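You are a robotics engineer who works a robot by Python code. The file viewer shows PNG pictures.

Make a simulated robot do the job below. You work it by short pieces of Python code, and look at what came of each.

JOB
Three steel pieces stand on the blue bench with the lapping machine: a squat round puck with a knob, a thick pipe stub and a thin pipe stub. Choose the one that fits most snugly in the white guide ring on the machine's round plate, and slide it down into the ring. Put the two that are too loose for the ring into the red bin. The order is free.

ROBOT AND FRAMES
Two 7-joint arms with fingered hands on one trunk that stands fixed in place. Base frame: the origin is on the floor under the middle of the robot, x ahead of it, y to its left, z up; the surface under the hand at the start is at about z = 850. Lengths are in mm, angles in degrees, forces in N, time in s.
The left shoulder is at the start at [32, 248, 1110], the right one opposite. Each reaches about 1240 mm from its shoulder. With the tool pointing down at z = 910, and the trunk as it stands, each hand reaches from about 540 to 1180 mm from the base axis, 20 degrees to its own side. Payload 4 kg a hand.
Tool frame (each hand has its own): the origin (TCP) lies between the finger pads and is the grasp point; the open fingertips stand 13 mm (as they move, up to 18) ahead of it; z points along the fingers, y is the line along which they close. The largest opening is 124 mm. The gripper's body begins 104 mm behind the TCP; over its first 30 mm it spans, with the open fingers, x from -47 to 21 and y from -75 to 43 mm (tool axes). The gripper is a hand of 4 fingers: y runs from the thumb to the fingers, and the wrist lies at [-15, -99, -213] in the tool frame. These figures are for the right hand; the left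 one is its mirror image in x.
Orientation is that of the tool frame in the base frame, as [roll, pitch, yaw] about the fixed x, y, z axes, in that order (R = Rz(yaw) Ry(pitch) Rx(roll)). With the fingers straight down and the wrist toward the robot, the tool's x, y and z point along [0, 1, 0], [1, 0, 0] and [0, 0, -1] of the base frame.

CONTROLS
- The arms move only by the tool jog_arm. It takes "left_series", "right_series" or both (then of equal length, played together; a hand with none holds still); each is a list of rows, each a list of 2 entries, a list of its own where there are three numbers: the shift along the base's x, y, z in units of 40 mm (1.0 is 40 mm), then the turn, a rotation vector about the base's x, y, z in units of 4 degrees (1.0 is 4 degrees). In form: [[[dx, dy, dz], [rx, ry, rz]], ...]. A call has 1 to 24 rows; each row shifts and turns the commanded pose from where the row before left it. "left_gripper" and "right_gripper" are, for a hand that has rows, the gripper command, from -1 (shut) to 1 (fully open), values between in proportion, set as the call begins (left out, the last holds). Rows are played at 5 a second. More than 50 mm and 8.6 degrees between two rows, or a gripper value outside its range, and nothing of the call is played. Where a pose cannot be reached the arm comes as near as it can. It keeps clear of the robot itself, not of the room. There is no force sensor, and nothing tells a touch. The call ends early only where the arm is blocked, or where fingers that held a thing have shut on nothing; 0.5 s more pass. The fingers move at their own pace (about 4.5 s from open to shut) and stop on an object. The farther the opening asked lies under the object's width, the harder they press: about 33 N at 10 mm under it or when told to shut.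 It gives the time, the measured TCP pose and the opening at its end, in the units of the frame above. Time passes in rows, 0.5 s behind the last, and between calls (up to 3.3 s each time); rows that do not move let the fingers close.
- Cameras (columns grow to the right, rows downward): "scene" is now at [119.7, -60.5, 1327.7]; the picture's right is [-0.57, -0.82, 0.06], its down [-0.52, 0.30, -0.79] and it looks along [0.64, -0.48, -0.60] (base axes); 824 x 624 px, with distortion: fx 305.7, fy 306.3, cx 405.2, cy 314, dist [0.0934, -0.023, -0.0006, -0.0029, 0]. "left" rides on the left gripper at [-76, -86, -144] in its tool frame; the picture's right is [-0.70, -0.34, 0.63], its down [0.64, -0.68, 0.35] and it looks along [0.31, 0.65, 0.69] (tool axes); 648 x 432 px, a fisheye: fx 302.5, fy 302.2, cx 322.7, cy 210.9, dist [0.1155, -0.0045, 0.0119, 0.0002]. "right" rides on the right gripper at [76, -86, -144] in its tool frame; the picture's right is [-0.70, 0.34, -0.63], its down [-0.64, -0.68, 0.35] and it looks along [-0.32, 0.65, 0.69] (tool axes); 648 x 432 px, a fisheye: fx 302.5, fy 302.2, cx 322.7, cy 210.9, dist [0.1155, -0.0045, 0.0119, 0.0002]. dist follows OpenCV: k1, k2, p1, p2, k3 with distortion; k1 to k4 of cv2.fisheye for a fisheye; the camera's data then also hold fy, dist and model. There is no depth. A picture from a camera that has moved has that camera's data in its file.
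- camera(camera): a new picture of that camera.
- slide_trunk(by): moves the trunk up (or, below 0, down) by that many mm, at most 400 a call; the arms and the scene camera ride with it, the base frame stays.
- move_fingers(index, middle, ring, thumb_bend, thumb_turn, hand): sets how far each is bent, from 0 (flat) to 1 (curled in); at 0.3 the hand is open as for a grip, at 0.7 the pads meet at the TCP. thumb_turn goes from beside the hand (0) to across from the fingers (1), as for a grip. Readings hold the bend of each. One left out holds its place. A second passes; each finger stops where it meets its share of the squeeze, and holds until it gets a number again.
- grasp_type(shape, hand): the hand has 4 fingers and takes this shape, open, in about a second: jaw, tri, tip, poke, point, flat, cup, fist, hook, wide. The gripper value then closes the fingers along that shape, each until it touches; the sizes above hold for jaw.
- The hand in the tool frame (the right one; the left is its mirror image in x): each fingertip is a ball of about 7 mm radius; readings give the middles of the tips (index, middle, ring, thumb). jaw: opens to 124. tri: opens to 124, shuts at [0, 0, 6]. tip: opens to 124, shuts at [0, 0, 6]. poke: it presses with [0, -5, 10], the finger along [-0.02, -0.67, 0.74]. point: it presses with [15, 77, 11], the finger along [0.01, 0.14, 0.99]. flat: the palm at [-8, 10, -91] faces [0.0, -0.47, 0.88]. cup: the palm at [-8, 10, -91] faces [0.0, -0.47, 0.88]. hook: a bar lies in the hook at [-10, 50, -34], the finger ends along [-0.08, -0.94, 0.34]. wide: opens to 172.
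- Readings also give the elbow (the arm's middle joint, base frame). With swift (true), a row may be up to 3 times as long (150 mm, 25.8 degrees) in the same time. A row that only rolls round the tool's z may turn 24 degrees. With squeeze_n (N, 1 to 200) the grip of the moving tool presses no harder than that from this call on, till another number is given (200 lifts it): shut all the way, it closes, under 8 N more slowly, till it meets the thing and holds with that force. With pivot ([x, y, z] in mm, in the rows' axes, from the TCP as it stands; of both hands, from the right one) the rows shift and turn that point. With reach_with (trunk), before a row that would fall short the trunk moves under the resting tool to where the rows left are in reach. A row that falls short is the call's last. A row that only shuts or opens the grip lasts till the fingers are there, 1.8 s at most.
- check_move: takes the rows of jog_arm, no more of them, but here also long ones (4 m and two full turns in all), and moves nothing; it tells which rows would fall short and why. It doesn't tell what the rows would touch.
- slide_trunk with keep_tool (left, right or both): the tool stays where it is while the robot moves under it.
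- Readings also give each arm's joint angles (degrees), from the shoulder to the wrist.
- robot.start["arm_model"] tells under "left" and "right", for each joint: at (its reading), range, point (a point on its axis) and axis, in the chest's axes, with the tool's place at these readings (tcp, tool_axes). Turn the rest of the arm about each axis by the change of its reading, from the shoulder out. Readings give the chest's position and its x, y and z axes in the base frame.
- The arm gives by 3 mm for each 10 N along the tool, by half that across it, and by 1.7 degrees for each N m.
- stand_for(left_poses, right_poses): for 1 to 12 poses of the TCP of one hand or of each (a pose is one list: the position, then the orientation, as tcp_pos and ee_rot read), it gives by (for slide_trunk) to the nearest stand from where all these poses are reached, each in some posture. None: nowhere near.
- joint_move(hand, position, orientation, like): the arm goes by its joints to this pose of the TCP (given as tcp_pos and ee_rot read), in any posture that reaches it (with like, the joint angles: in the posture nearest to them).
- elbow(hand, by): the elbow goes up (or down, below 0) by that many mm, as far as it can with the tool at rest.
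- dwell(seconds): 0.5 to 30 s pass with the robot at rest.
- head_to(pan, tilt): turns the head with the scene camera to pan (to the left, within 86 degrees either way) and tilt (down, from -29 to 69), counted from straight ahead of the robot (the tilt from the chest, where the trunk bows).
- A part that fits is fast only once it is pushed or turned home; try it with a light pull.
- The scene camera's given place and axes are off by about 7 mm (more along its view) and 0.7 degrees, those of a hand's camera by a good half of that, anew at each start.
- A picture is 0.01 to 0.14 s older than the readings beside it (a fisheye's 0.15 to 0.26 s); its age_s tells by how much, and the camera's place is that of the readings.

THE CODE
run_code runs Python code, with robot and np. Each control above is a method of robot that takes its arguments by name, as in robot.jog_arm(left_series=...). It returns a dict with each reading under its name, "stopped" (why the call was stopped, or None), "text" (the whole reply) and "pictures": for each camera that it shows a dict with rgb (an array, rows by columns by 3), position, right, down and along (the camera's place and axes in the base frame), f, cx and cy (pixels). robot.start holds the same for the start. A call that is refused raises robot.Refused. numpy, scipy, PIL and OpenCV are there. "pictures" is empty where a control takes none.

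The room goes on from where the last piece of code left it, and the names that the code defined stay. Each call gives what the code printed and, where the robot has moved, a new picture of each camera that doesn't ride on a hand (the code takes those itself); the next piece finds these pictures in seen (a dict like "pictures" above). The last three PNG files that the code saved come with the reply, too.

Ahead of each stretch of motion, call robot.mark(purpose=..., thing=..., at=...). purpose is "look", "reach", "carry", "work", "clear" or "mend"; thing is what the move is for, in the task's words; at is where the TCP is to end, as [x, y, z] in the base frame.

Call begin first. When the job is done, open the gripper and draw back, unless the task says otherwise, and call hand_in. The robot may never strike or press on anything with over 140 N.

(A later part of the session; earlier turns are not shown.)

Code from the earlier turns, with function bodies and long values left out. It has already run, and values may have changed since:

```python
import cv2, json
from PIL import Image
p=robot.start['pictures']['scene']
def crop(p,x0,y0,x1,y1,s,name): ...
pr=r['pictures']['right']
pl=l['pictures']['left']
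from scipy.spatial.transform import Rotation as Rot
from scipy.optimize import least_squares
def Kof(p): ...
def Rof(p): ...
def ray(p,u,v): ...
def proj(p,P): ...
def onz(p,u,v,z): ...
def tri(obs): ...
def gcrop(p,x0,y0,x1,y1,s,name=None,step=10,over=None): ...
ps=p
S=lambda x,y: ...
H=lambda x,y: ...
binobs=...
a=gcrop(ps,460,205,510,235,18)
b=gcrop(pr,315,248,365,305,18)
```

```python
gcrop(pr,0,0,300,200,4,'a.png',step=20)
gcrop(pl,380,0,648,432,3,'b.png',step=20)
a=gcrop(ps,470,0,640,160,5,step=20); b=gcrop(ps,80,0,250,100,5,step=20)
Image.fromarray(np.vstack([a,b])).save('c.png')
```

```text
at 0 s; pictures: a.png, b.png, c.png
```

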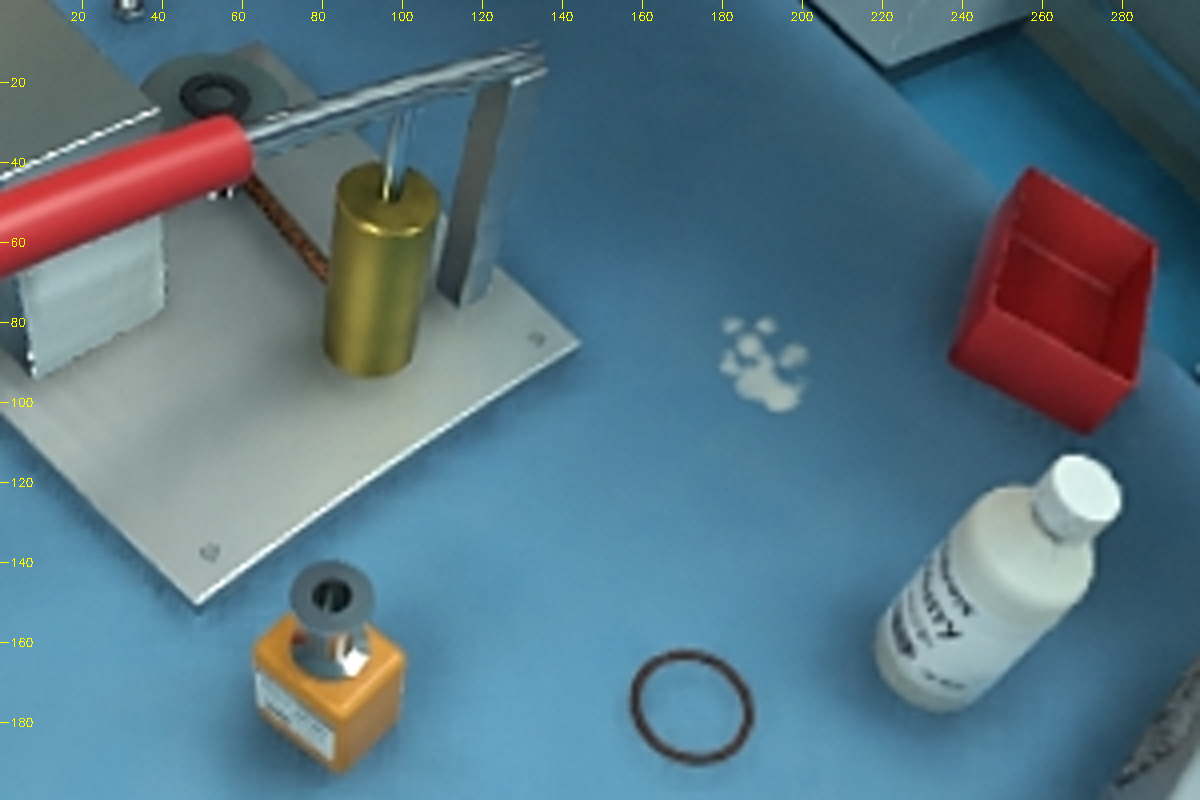

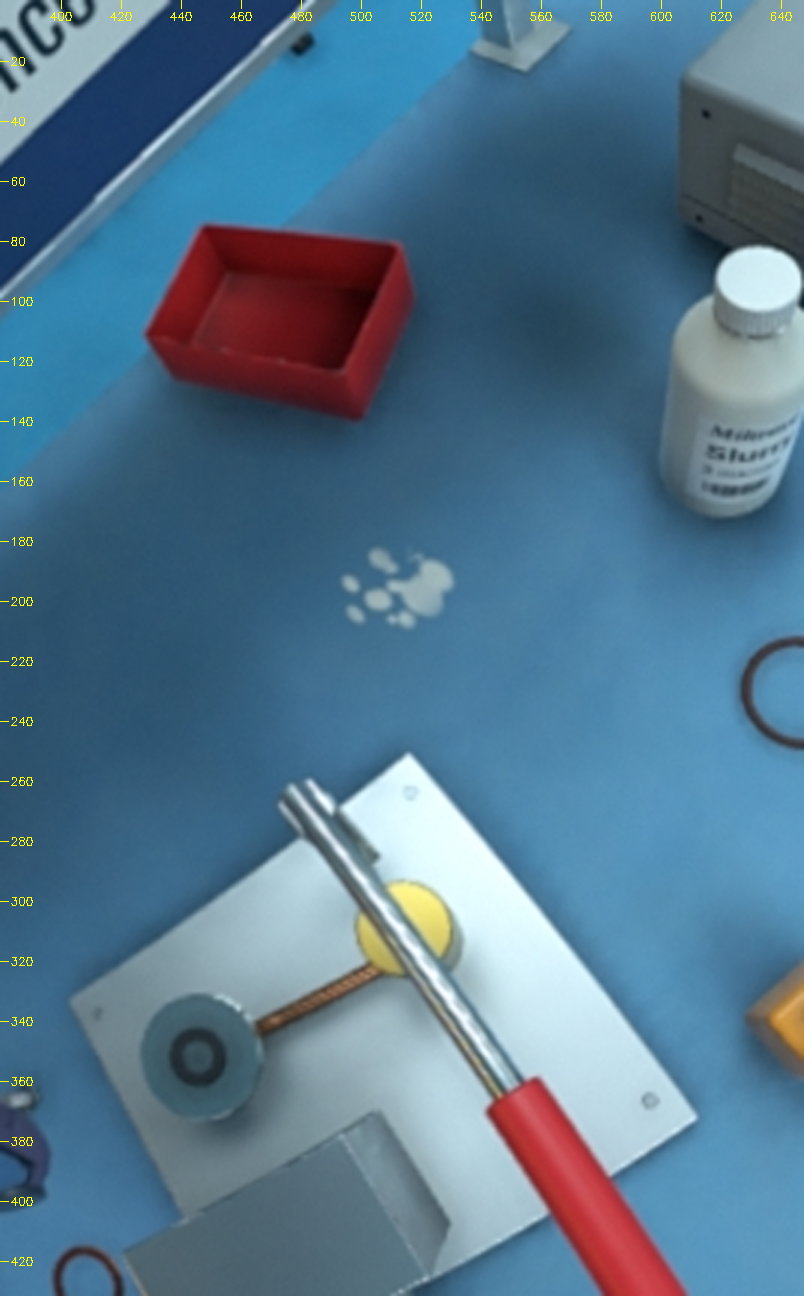

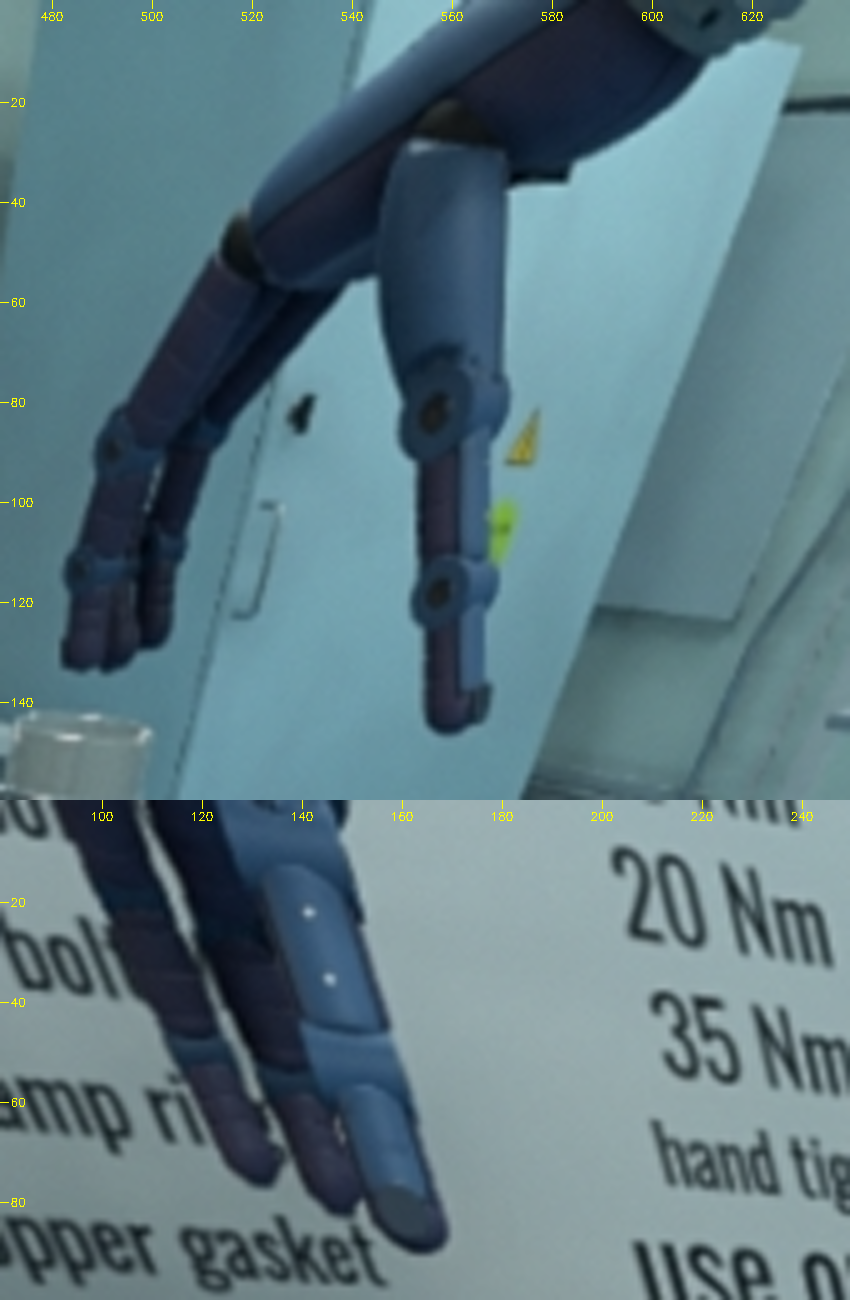

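```python
def Rtool(r,h='right'): return Rot.from_euler('xyz',r[h+'_ee_rot'],degrees=True).as_matrix()
def tipsW(r,h='right'): return np.array(r[h+'_tcp_pos'])+np.array(r[h+'_fingertips'])@Rtool(r,h).T
st=robot.start
print(proj(ps,tipsW(st)),proj(ps,tipsW(st,'left')),proj(pr,tipsW(st)),proj(pl,tipsW(st,'left')))
PIC={'s0':('scene',ps),'r0':('right',pr),'l0':('left',pl)}
def C(x0,y0,s): return lambda x,y:(x0+(x+.5)/s-.5,y0+(y+.5)/s-.5)
sA=C(370,130,5); rB=C(190,130,4); sC=C(130,120,4); rA=C(0,0,4); lB=C(380,0,3); sD=C(400,275,7); rE=C(40,120,5)
OBS={}
def add(n,**k):
    OBS.setdefault(n,{}).update(k)
for k,o in binobs.items(): add(k,s0=o[0][1:],r0=o[1][1:],l0=o[2][1:])
add('thick',s0=sD(175,347),r0=rE(190,660))
add('thin',s0=sD(607,123),r0=rE(803,1022))
add('ring',s0=(485.6,218.4),r0=(341.6,276.3))
add('oring',s0=sC(977,710),r0=rE(665,284))
add('gauge',s0=sC(904,729),r0=rE(214,145))
add('pc1',s0=sC(793,915),r0=rA(198,603),l0=lB(697,1118))
add('ps1',s0=sC(751,899),r0=rA(209,552),l0=lB(650,1101))
add('pc2',r0=rA(579,343),l0=lB(409,752))
add('ps2',r0=rA(537,339),l0=lB(410,792))
add('port',r0=rA(215,96),l0=lB(197,1056))
add('bottle',s0=sC(979,380),r0=rA(1085,489),l0=lB(758,279))
add('spl1',s0=sC(674,621),r0=rA(749,345),l0=lB(377,599))
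add('spl2',s0=sC(657,609),r0=rA(765,325),l0=lB(350,583))
add('mscr1',s0=sA(514,688),r0=rB(169,636))
add('mscr2',s0=sA(480,837),r0=rB(91,665))
add('mscr3',s0=sA(104,428),l0=lB(706,114))
add('mc1',s0=sA(556,668),r0=rB(176,685))
add('mc2',s0=sA(1025,520),r0=rB(806,1078))
add('mc3',s0=sA(95,392),r0=rB(554,54),l0=lB(684,76))
add('armfoot',s0=sA(456,573),r0=rB(339,508))
add('toggle',s0=sA(631,809),r0=rB(152,824))
add('oknob',s0=sA(750,750),r0=rB(325,903))
KNOWN=[]  # (pic, X, uv)
sF=C(470,0,5); sG=C(80,-160,5)
tr=tipsW(st); tl=tipsW(st,'left')
KNOWN+=[('s0',tr[0],sF(82,651)),('s0',tr[3],sF(446,710)),('s0',tl[3],sG(422,1228))]
KNOWN+=[('r0',tr[0],rB(561,278)),('r0',tr[1],rB(625,336)),('r0',tr[2],rB(701,379))]
KNOWN+=[('l0',tl[0],H(621,399)),('l0',tl[1],H(591,428)),('l0',tl[2],H(555,449))]
def corr(p,e):
    R0=Rof(p); R1=Rot.from_rotvec(np.radians(e[3:6])).as_matrix()@R0
    q=dict(p); q['position']=np.array(p['position'])+R0.T@e[:3]; q['right'],q['down'],q['along']=R1
    return q
CAMS=['scene','right','left']
SIG={'scene':[4,4,7,.45,.45,.45],'right':[2.3,2.3,4,.25,.25,.25],'left':[2.3,2.3,4,.25,.25,.25]}
WEAK={'mc1','mc2','mc3','oknob','toggle','armfoot','b4b','b3b'}
def BA(verbose=True,pose_sig=(.4,.06)):
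    global E,PT,CP
    names=[n for n in OBS if len(OBS[n])>1]; pk=list(PIC)
    X0=np.array([tri([(PIC[k][1],*uv) for k,uv in OBS[n].items()])[0] for n in names])
    def unpack(x):
        E={c:x[6*i:6*i+6] for i,c in enumerate(CAMS)}
        D=x[18:18+6*len(pk)].reshape(-1,6)
        return E,D,x[18+6*len(pk):].reshape(-1,3)
    def res(x,show=False):
        E,D,X=unpack(x); out=[E[c]/SIG[c] for c in CAMS]
        out.append((D/np.repeat(pose_sig,3)).ravel())
        for j,k in enumerate(pk):
            q=corr(PIC[k][1],E[PIC[k][0]]+D[j])
            idx=[i for i,n in enumerate(names) if k in OBS[n]]
            if idx:
                d=proj(q,X[idx])-np.array([OBS[names[i]][k] for i in idx])
                w=np.array([1.5 if names[i] in WEAK else .4 for i in idx])[:,None]
                out.append((d/w).ravel())
                if show: print(k,'rms',np.sqrt((d**2).mean()).round(2),[(names[i],d[m].round(1).tolist()) for m,i in enumerate(idx) if np.abs(d[m]).max()>.8])
            kn=[a for a in KNOWN if a[0]==k]
            if kn:
                d=proj(q,[a[1] for a in kn])-np.array([a[2] for a in kn]); out.append((d/(1. if PIC[k][0]=='scene' else 1.5)).ravel())
                if show: print('  known',d.round(1).tolist())
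        return np.concatenate(out)
    s=least_squares(res,np.r_[np.zeros(18+6*len(pk)),X0.ravel()],loss='soft_l1',f_scale=2)
    E,D,X=unpack(s.x); PT=dict(zip(names,X)); CP={k:corr(PIC[k][1],E[PIC[k][0]]+D[j]) for j,k in enumerate(pk)}
    sd=np.sqrt(np.diag(np.linalg.inv(s.jac.T@s.jac))); Es,_,Xs=unpack(sd)
    if verbose:
        res(s.x,True)
        for c in CAMS: print(c,E[c].round(2),Es[c].round(2))
        for n,x,sx in zip(names,X,Xs): print(n,x.round(1),sx.round(1))
np.set_printoptions(suppress=True,linewidth=160)
BA()
```

```text
[[482.44019275 139.26625178]
 [489.18649843 138.22611782]
 [495.92905257 133.86917756]
 [554.83498714 149.94495087]] [[162.60328004  89.5681182 ]
 [149.4836747   89.77150002]
 [132.46393818  83.69414884]
 [165.87290737  96.70196698]] [[328.18514731 197.87939978]
 [344.06103659 211.93825187]
 [363.92272485 222.21744519]
 [253.61961105 389.52969883]] [[311.93985632 195.39192041]
 [298.64632612 210.92671327]
 [278.16185413 222.19849723]
 [386.06367753 385.59309878]]
s0 rms 0.39 [('oknob', [-2.4, -0.4])]
  known [[-0.4, 1.0], [0.7, -0.4], [-0.4, -0.3]]
r0 rms 0.26 [('oknob', [0.2, 1.4])]
  known [[-0.4, 0.3], [-0.5, -0.2], [0.3, -0.7]]
l0 rms 0.19 []
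  known [[0.0, -1.1], [2.0, -0.3], [-0.2, 0.4]]
scene [1.61 4.12 4.47 0.59 0.31 0.31] [1.93 2.14 1.71 0.23 0.16 0.15]
right [-0.95 -1.68  0.21  0.14 -0.   -0.01] [1.03 0.98 1.69 0.17 0.17 0.14]
left [ 1.2  -1.38 -2.45 -0.11 -0.02 -0.21] [1.13 1.   2.03 0.18 0.19 0.16]
b1 [1161.7 -280.3  907.6] [5.3 1.5 4.4]
b2 [1206.2 -377.1  908.2] [6.  1.8 4.6]
b3 [1062.9 -442.4  908.1] [4.4 1.8 4. ]
b4 [1017.1 -345.7  906.8] [3.8 1.4 3.8]
b4b [1017.7 -343.3  849.5] [6.5 2.7 7. ]
b3b [1061.4 -440.9  847.6] [7.4 3.5 7.4]
thick [ 478.5 -380.9  929.3] [1.5 1.2 2.1]
thin [ 499.2 -580.   929.1] [1.6 1.6 2.5]
ring [ 668.5 -720.9 1023.2] [2.5 2.8 3. ]
oring [ 709.  -394.6  850.4] [2.3 1.3 3.3]
gauge [ 588.1 -283.8  949.8] [1.6 1.  2.2]
pc1 [ 582.  -212.6  859.1] [1.8 1.1 2.8]
ps1 [ 601.2 -198.5  861.9] [1.8 1.1 2.8]
pc2 [ 821.2 -213.4  859.1] [2.6 1.2 3.7]
ps2 [ 802.7 -199.4  860.6] [2.4 1.2 3.7]
port [742.5 -23.7 908.4] [2.1 1.6 3.4]
bottle [ 829.7 -465.  1019. ] [2.5 1.2 2.5]
spl1 [ 912.3 -263.2  848.4] [3.1 1.2 3.7]
spl2 [ 932.6 -258.3  848.8] [3.2 1.2 3.8]
mscr1 [ 561.7 -584.6  963.8] [1.6 1.5 2.5]
mscr2 [ 562.3 -585.6  875.2] [1.8 1.8 3.1]
mscr3 [ 940.5 -586.3  961.9] [3.7 2.8 3.8]
mc1 [ 542.4 -590.9  981.5] [3.2 3.3 5.5]
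mc2 [ 545.3 -972.8  975.7] [ 4.9 12.4  8.4]
mc3 [ 958.5 -590.8  978.5] [5.3 4.1 5.1]
armfoot [ 639.  -611.5  985.4] [4.7 4.  6.2]
toggle [ 512.5 -635.1  905.4] [3.2 4.1 6.6]
oknob [ 519.3 -720.7  911.9] [3.9 5.6 7.3]
at 0 s; pictures: none, as the robot has not moved
```

```python
def circ(c,r,n=60):
    t=np.linspace(0,2*np.pi,n,endpoint=False); return np.c_[c[0]+r*np.cos(t),c[1]+r*np.sin(t),np.full(n,c[2])]
s0=CP['s0'];r0=CP['r0'];l0=CP['l0']
for z in (868,872,876,880): print(z,onz(s0,*sD(922,167),z))
pk=onz(s0,*sD(922,167),872)
ov=[(proj(s0,circ(pk,25)),(255,0,0)),(proj(s0,circ([pk[0],pk[1],850],25)),(255,0,0)),(proj(s0,circ([pk[0],pk[1],886],8,20)),(255,0,255))]
a=gcrop(s0,510,282,555,318,20,over=ov)
Image.fromarray(a).save('a.png')
rg=PT['ring']
def ovs(q): return [(proj(q,circ(rg,27)),(255,0,0)),(proj(q,circ(rg,36)),(255,0,0)),(proj(q,circ(rg-[0,0,14],36)),(255,0,255))]
a=gcrop(s0,460,205,510,235,16,over=ovs(s0)); b=gcrop(r0,315,248,365,305,16,over=ovs(r0))
Image.fromarray(np.vstack([a,b])).save('b.png')
o=[(proj(r0,circ(PT['thick'],20)),(255,0,0)),(proj(r0,circ(PT['thin'],15)),(255,0,0)),(proj(r0,circ(PT['thick']-[0,0,78],20)),(255,0,255)),(proj(r0,circ(PT['thin']-[0,0,78],15)),(255,0,255)),(proj(r0,circ(pk,25)),(255,0,0))]
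gcrop(r0,50,225,290,400,5,'c.png',over=o)
# board: lower right corner; pump handle
print('board corner',tri([(s0,*sC(1026,76)),(r0,*H(797,190))]))
print('ledge end',tri([(s0,*sA(220,50)),(r0,*H(848,263))]))
print('post foot',onz(l0,*lB(522,45),852))
print('pump red start',tri([(s0,*sC(563,592)),(r0,*rA(240,146)),(l0,*lB(514,1094))]))
print('pump end', [onz(s0,*sC(638,693),z) for z in (1030,1060,1080,1100)])
print('cup',[onz(s0,*sA(583,75),z) for z in (1130,1150,1170)], onz(s0,*sA(468,357),983))
```

```text
868 [ 476.61688484 -744.4890908   868.        ]
872 [ 473.46852651 -738.4795158   872.        ]
876 [ 470.32016819 -732.46994081  876.        ]
880 [ 467.17180986 -726.46036582  880.        ]
board corner (array([1010.7, -609.9, 1159.3]), [1.5, 1.5])
ledge end (array([1008.5, -708.5, 1153.1]), [0.7, 0.7])
post foot [1164.1446045  -679.72309303  852.        ]
pump red start (array([ 651.7, -154.8, 1029. ]), [2.7, 2.4, 1.2])
pump end [array([ 560.76197522, -155.3560072 , 1030.        ]), array([ 515.3879978 , -145.83220125, 1060.        ]), array([ 485.13867952, -139.48299728, 1080.        ]), array([ 454.88936123, -133.13379332, 1100.        ])]
cup [array([ 974.37740355, -999.60274565, 1130.        ]), array([ 885.2221895 , -901.90178442, 1150.        ]), array([ 796.06697544, -804.20082318, 1170.        ])] [ 897.08663703 -857.35601894  983.        ]
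at 0 s; pictures: a.png, b.png, c.png
```

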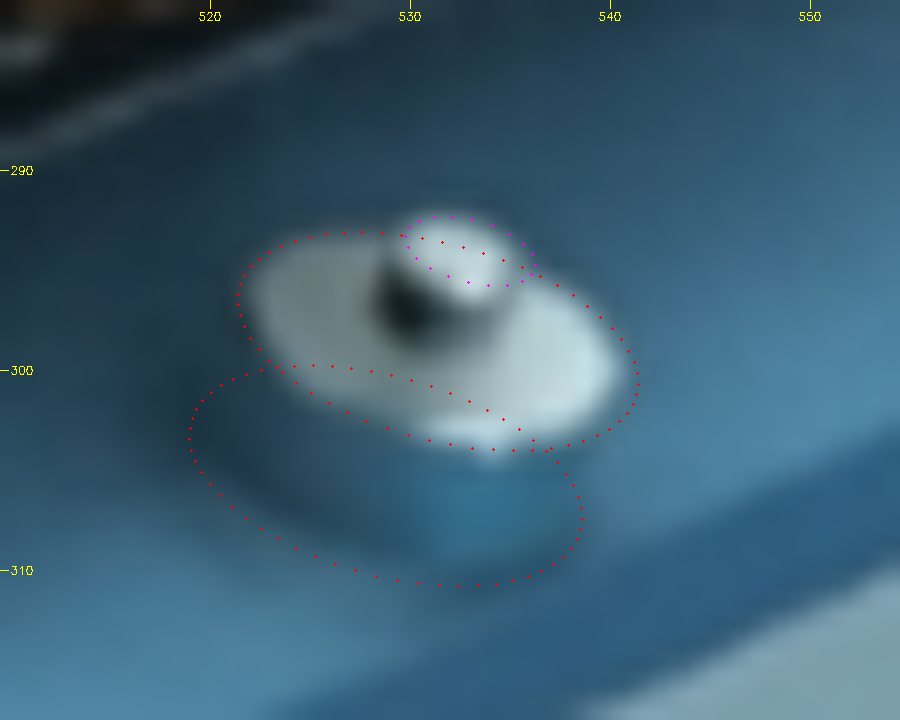

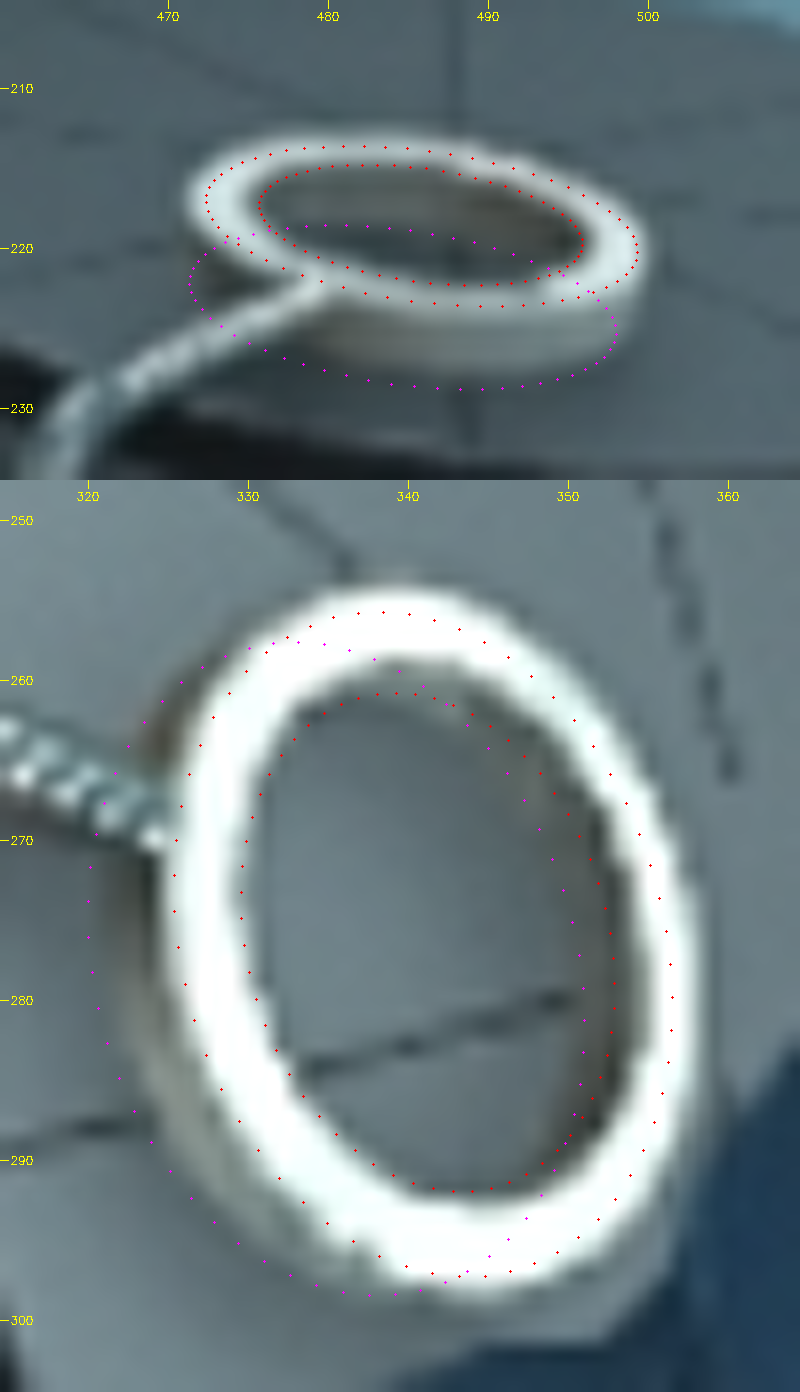

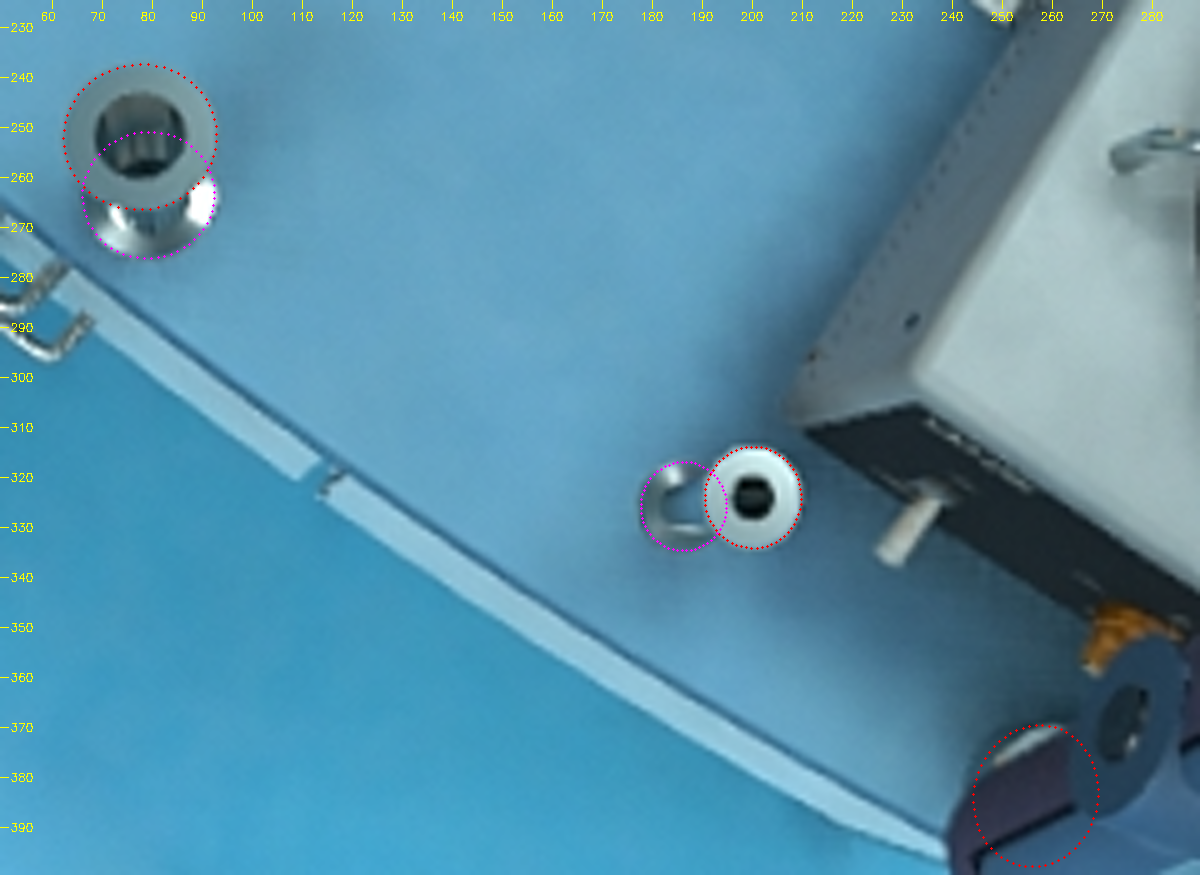

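```python
def line(a,b,n=80): return np.linspace(np.array(a,float),np.array(b,float),n)
L1=line([1008,-710,1153],[1008,500,1153],150); L2=line([1008,-710,1135],[1008,500,1135],150);L3=line([1008,-710,1153],[1210,-710,1153],30); L4=line([1010,-610,1159],[1010,-610,1700],50); L5=line([1185,-690,850],[1185,-690,1150],40)
def ovs(q): return [(proj(q,L1),(255,0,0)),(proj(q,L2),(255,0,255)),(proj(q,L3),(0,255,0)),(proj(q,L4),(255,255,0)),(proj(q,L5),(255,255,0))]
gcrop(s0,0,0,440,300,3,'a.png',step=20,over=ovs(s0))
gcrop(r0,280,0,560,180,4,'b.png',step=20,over=ovs(r0))
gcrop(l0,220,0,600,300,3,'c.png',step=20,over=ovs(l0))
```

```text
at 0 s; pictures: a.png, b.png, c.png
```

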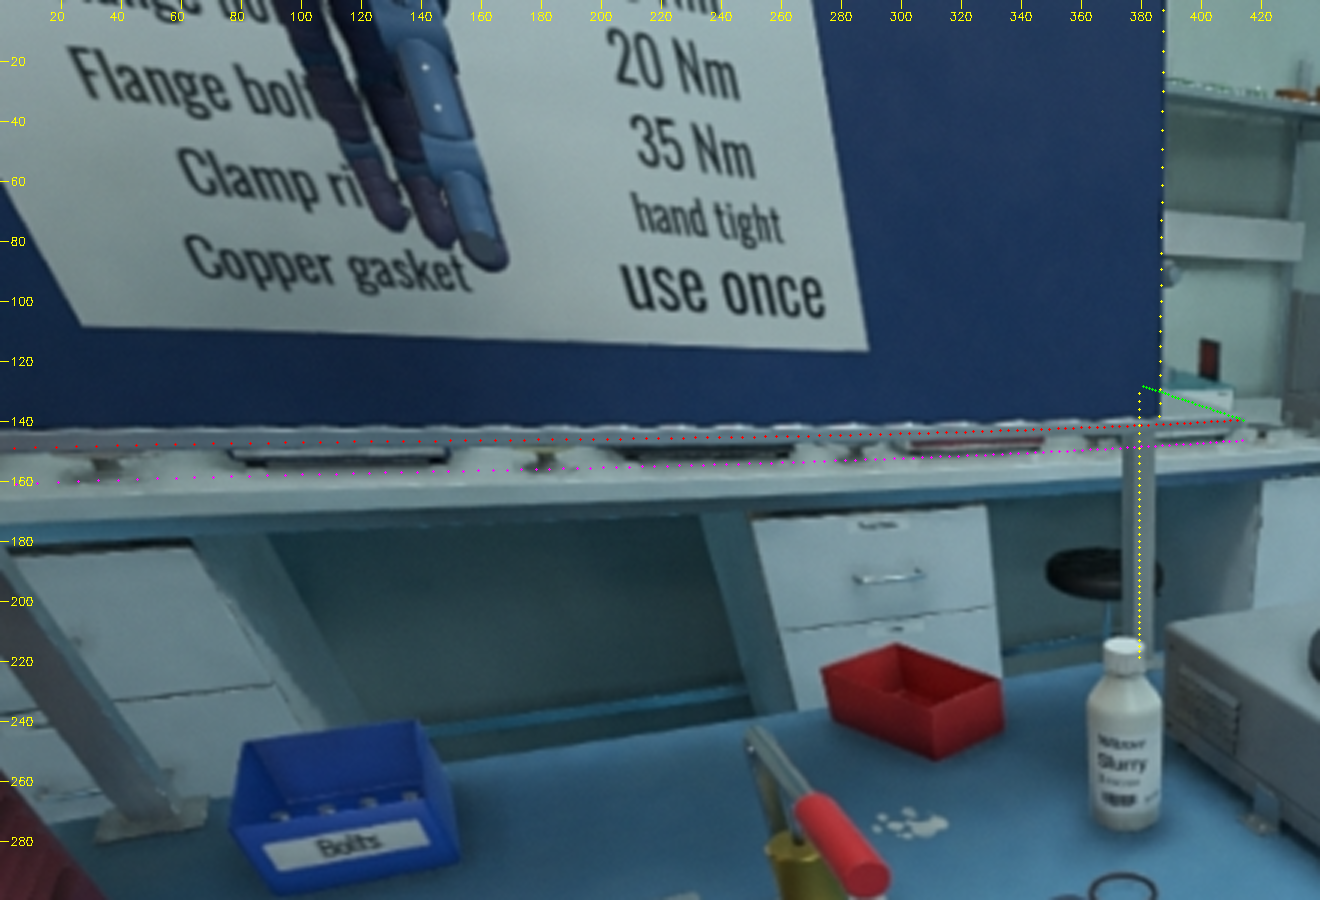

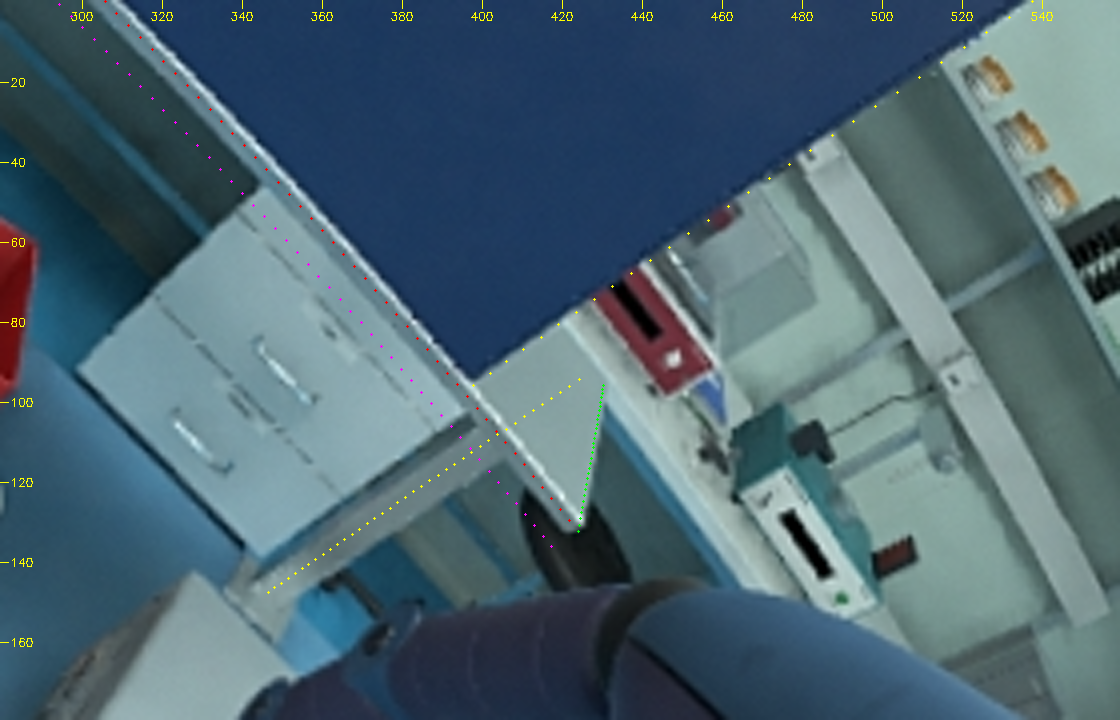

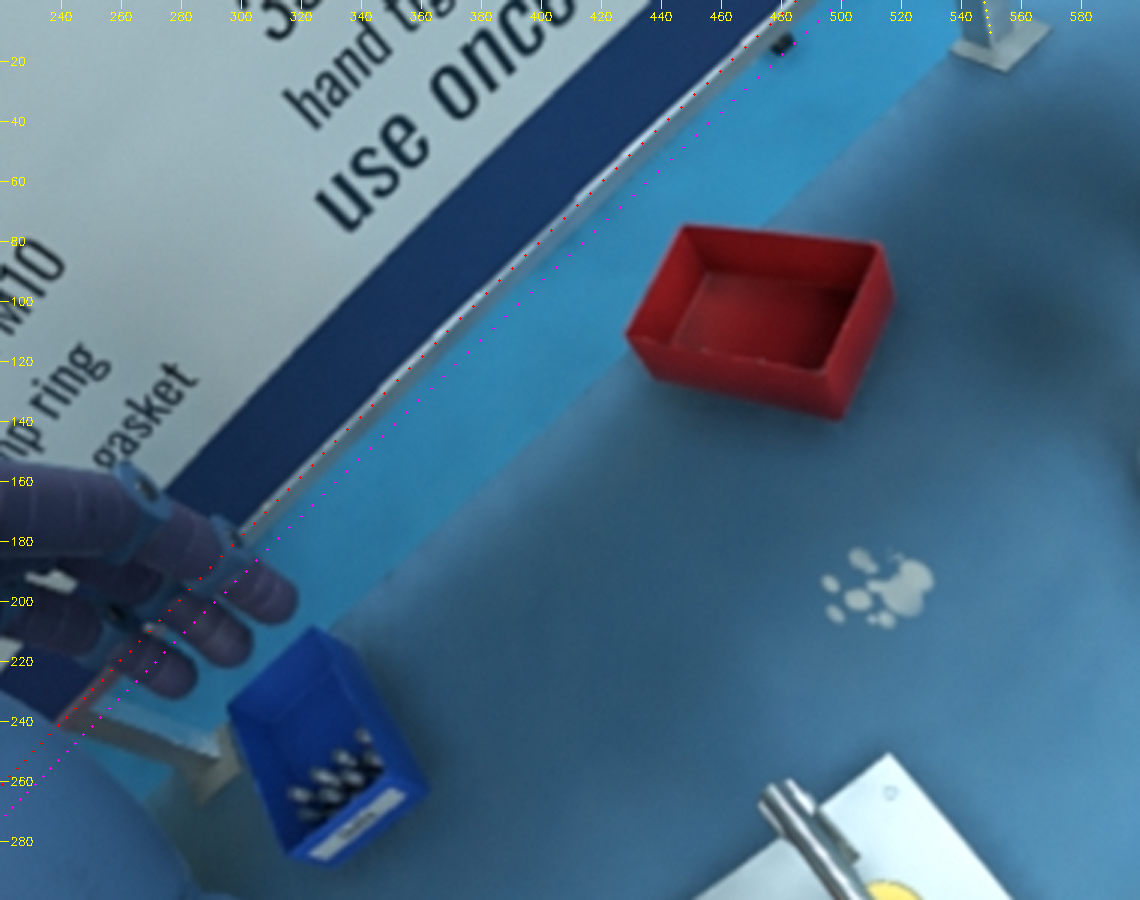

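```python
from scipy.interpolate import CubicSpline, PchipInterpolator
from scipy.spatial.transform import Slerp
R0=np.array([[0,1,0],[1,0,0],[0,0,-1.]]).T
def ori(head,theta=0,phi=0):
    # head: heading of tool y; phi: tilt about tool y (tool x up if >0); theta: tool y raised
    return Rot.from_euler('z',head,degrees=True).as_matrix()@Rot.from_euler('y',-theta,degrees=True).as_matrix()@Rot.from_euler('x',phi,degrees=True).as_matrix()@R0
def eul(R): return Rot.from_matrix(R).as_euler('xyz',degrees=True)
CMD=[np.array(st['right_tcp_pos'],float),Rtool(st)]
last=st
def path(wps,vmax=38,wmax=6.5,n=None,start=None):
    s=start or CMD
    P=np.array([s[0]]+[w[0] for w in wps],float); Rs=Rot.from_matrix([s[1]]+[w[1] for w in wps])
    d=np.maximum(np.linalg.norm(np.diff(P,axis=0),axis=1)/vmax,np.degrees((Rs[1:]*Rs[:-1].inv()).magnitude())/wmax)
    t=np.r_[0,np.cumsum(np.maximum(d,1e-3))]
    f=PchipInterpolator(t,P); sl=Slerp(t,Rs)
    if n is None: n=int(np.ceil(t[-1]+2))
    v=np.minimum(1,np.minimum(np.arange(1,n+1),np.arange(n,0,-1))/3.); u=np.clip(np.cumsum(v)/v.sum()*t[-1],0,t[-1])
    return [(f(x),sl(x).as_matrix()) for x in u]
def rows(poses,start=None):
    p,R=start or CMD; out=[]
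    for q,Q in poses:
        out.append([((q-p)/40).tolist(),(np.degrees(Rot.from_matrix(Q@R.T).as_rotvec())/4).tolist()]); p,R=q,Q
    return out
def show(r):
    for k in ('stopped','time_s','right_tcp_pos','right_ee_rot','right_grip_width','right_bend','right_fingertips','right_joint angles','right_elbow','chest position'): print(k,r.get(k))
def go(poses,**k):
    global last
    r=robot.jog_arm(right_series=rows(poses),**k); last=r
    CMD[0],CMD[1]=np.array(poses[-1][0]),poses[-1][1]
    show(r); print('cmd',CMD[0].round(1),eul(CMD[1]).round(1))
    if r['stopped']: print(r['text'])
    return r
RD={}
def snap(tag):
    a=robot.camera(camera='right'); b=robot.camera(camera='scene')
    for k,c,r in (('r'+tag,'right',a),('s'+tag,'scene',b)):
        RAW[k]=(c,r['pictures'][c]); CP[k]=corr(r['pictures'][c],E[c])
    RD[tag]=a if 'right_tcp_pos' in a else last
    return CP['r'+tag],CP['s'+tag]
RAW={}
gv=lambda w:w/62.-1
pp=path([([468,-738,975],ori(-70))])
print(len(pp))
print(robot.check_move(right_series=rows(pp))['text'])
print(robot.check_move(right_series=rows([(np.array([468,-738,975.]),ori(-70)),(np.array([473,-738,885.]),ori(-70)),(np.array([473,-738,1075.]),ori(-70)),(np.array([668,-721,1075.]),ori(-70)),(np.array([668,-721,1045.]),ori(-70))])))
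```

```text
13
every row is in reach
right fingertips at the last pose, as now bent (base frame): [[498.0, -798.0, 973.0], [482.0, -804.0, 973.0], [467.0, -811.0, 978.0], [444.0, -671.0, 976.0]]
{'stopped': None, 'text': 'every row is in reach\nright fingertips at the last pose, as now bent (base frame): [[698.0, -782.0, 1042.0], [682.0, -787.0, 1042.0], [666.0, -794.0, 1047.0], [643.0, -655.0, 1046.0]]', 'every row is in reach': '', 'right fingertips at the last pose, as now bent (base frame)': [[698.0, -782.0, 1042.0], [682.0, -787.0, 1042.0], [666.0, -794.0, 1047.0], [643.0, -655.0, 1046.0]], 'pictures': {}}
at 0 s; pictures: scene
```

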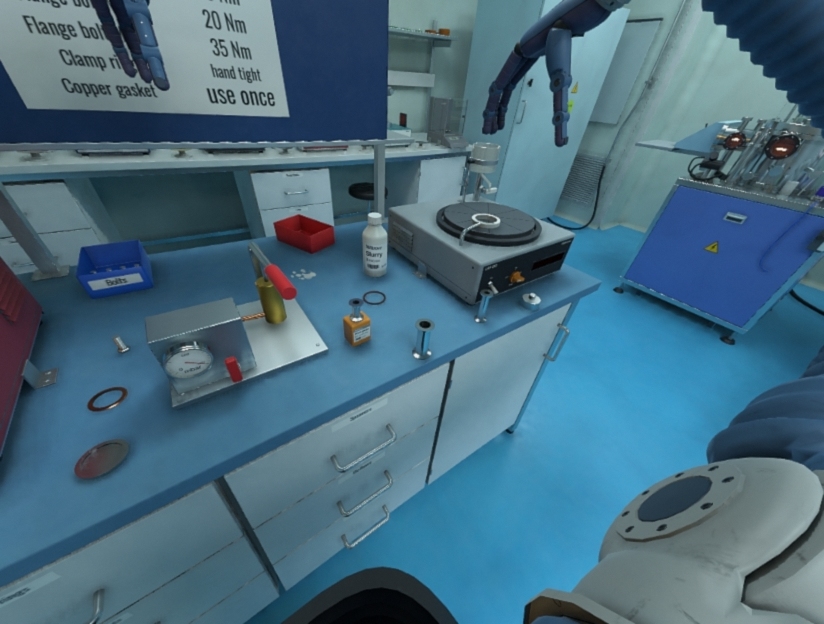

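```python
robot.mark(purpose='reach',thing='squat round puck with a knob',at=[473,-738,887])
r=go(path([([470,-738,980],ori(-70))]),right_gripper=gv(46))
q,s=snap('1')
print(RD['1'].keys())
crop(q,0,0,648,432,2,'a.png')
crop(s,400,0,824,360,3,'b.png')
```

```text
stopped None
time_s 3.7
right_tcp_pos [472.4, -736.1, 981.2]
right_ee_rot [-179.9, 0.1, 20.2]
right_grip_width 45.7
right_bend [0.55, 0.55, 0.55, 0.55, 1.0]
right_fingertips [[7.8, 29.9, 5.2], [-9.0, 29.7, 5.4], [-24.9, 30.7, -0.2], [-0.2, -30.6, 6.5]]
right_joint angles [-13.8, 71.6, 44.8, 120.6, 45.4, -112.2, 70.9]
right_elbow [7.9, -749.4, 972.2]
chest position [-2.8, -5.3, 1113.0]
cmd [ 470. -738.  980.] [180.   0.  20.]
dict_keys(['stopped', 'text', 'time_s', 'left_tcp_pos', 'left_ee_rot', 'left_grip_width', 'left_shape', 'left_bend', 'left_fingertips', 'left_joint angles', 'left_elbow', 'right_tcp_pos', 'right_ee_rot', 'right_grip_width', 'right_shape', 'right_bend', 'right_fingertips', 'right_joint angles', 'right_elbow', "right joints allow a turn about the tool's z of", 'trunk travel left (down, up)', 'chest position', 'chest axes', 'head pan, tilt', 'pictures'])
at 4 s; pictures: scene, a.png, b.png
```

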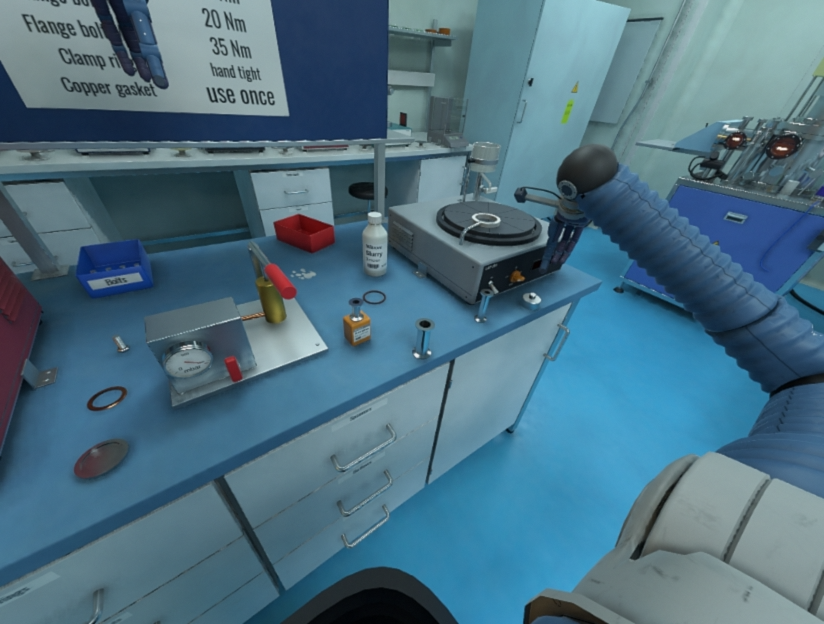

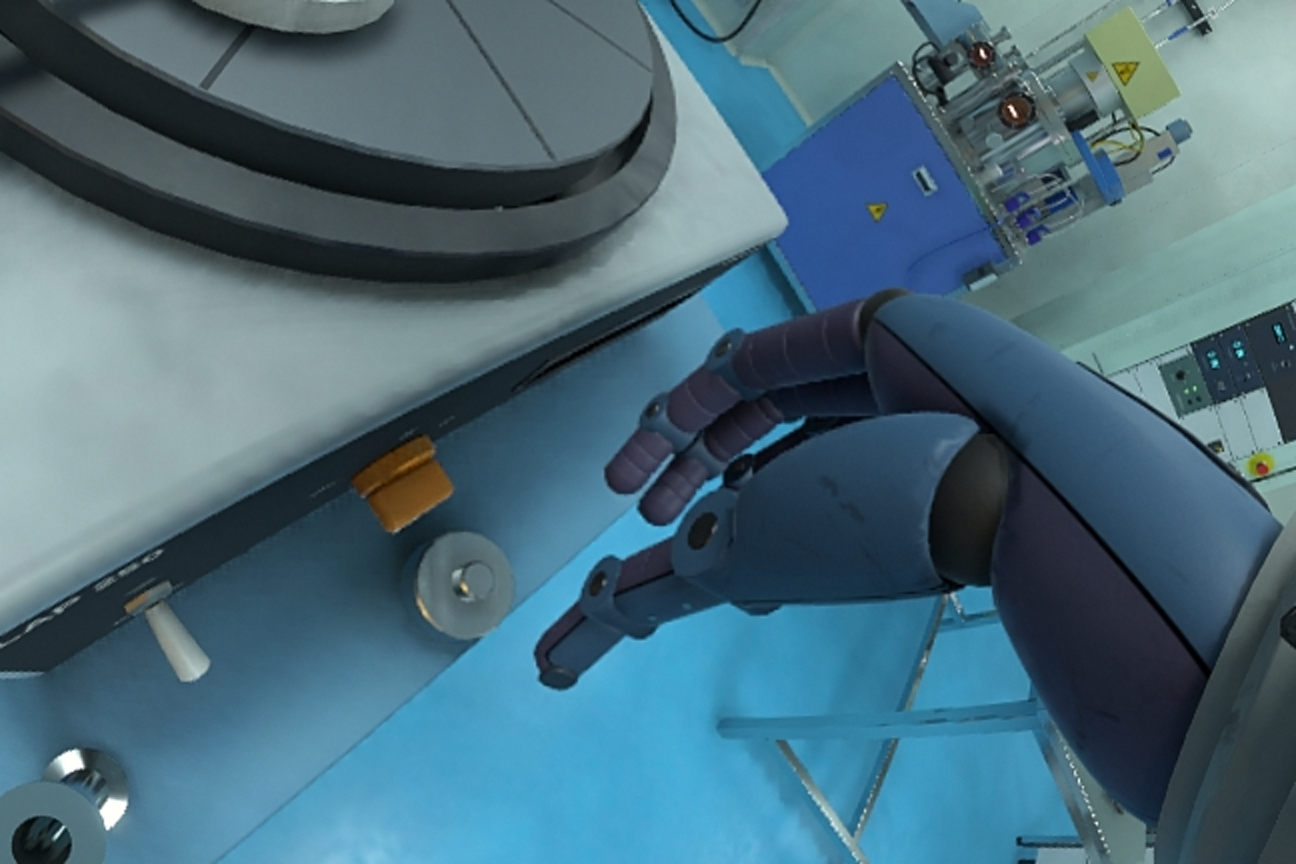

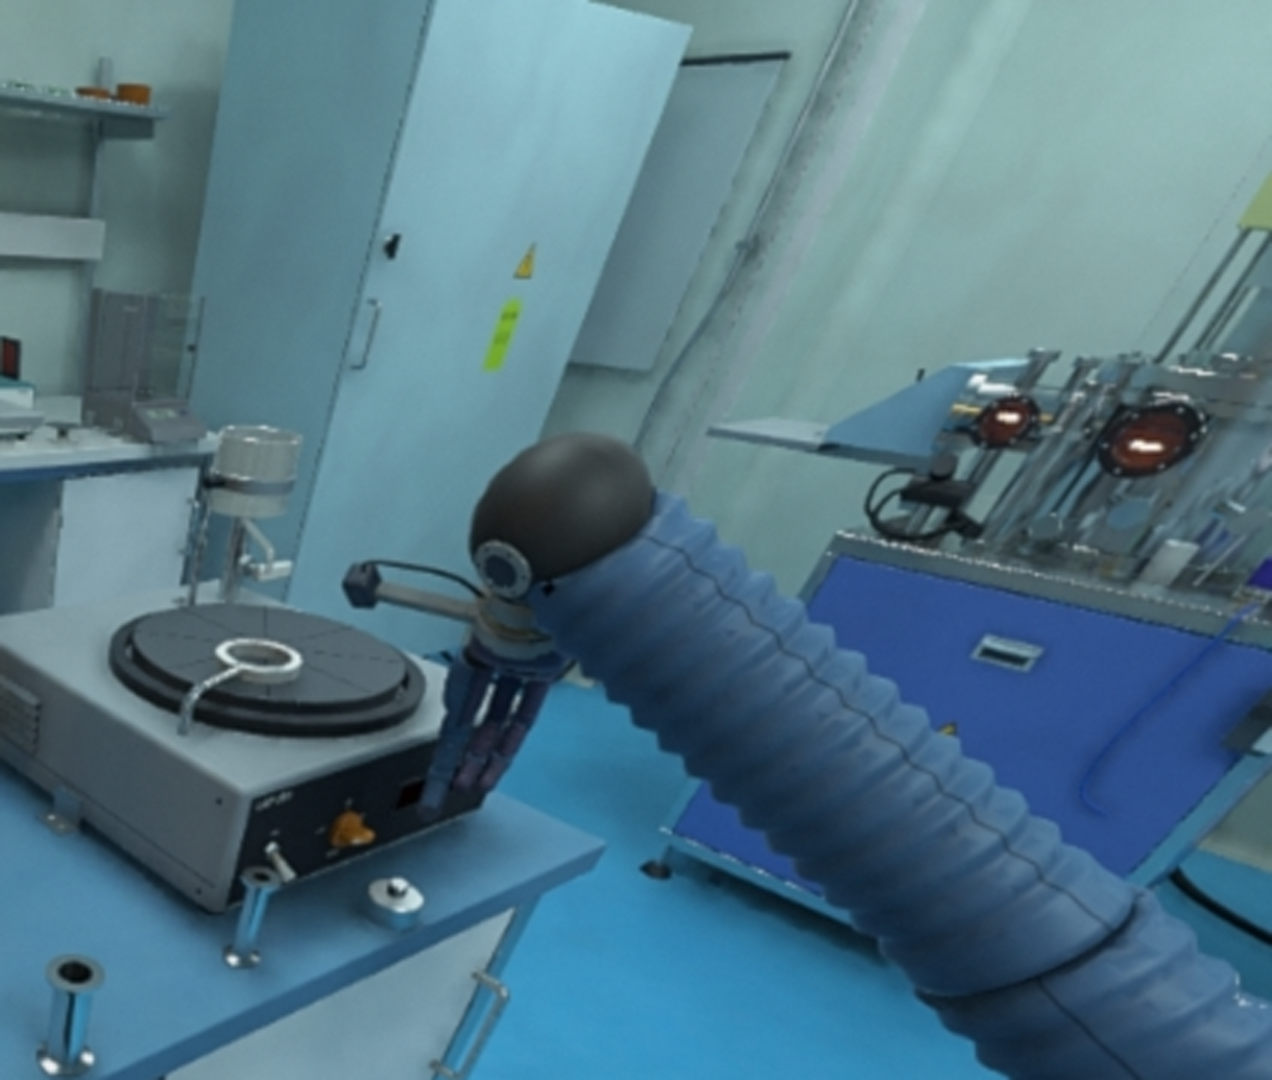

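```python
show(RD['1'])
q,s=snap('1'); show(RD['1'])
gcrop(q,195,258,265,328,14,'a.png')
gcrop(q,0,200,360,432,4,'b.png',step=20)
gcrop(s,460,240,570,330,10,'c.png')
```

```text
stopped None
time_s 3.7
right_tcp_pos [472.4, -736.1, 981.2]
right_ee_rot [-179.9, 0.1, 20.2]
right_grip_width 45.7
right_bend [0.55, 0.55, 0.55, 0.55, 1.0]
right_fingertips [[7.8, 29.9, 5.2], [-9.0, 29.7, 5.4], [-24.9, 30.7, -0.2], [-0.2, -30.6, 6.5]]
right_joint angles [-13.8, 71.6, 44.8, 120.6, 45.4, -112.2, 70.9]
right_elbow [7.9, -749.4, 972.2]
chest position [-2.8, -5.3, 1113.0]
stopped None
time_s 3.7
right_tcp_pos [472.4, -736.1, 981.2]
right_ee_rot [-179.9, 0.1, 20.2]
right_grip_width 45.7
right_bend [0.55, 0.55, 0.55, 0.55, 1.0]
right_fingertips [[7.8, 29.9, 5.2], [-9.0, 29.7, 5.4], [-24.9, 30.7, -0.2], [-0.2, -30.6, 6.5]]
right_joint angles [-13.8, 71.6, 44.8, 120.6, 45.4, -112.2, 70.9]
right_elbow [7.9, -749.4, 972.2]
chest position [-2.8, -5.3, 1113.0]
at 4 s; pictures: a.png, b.png, c.png
```

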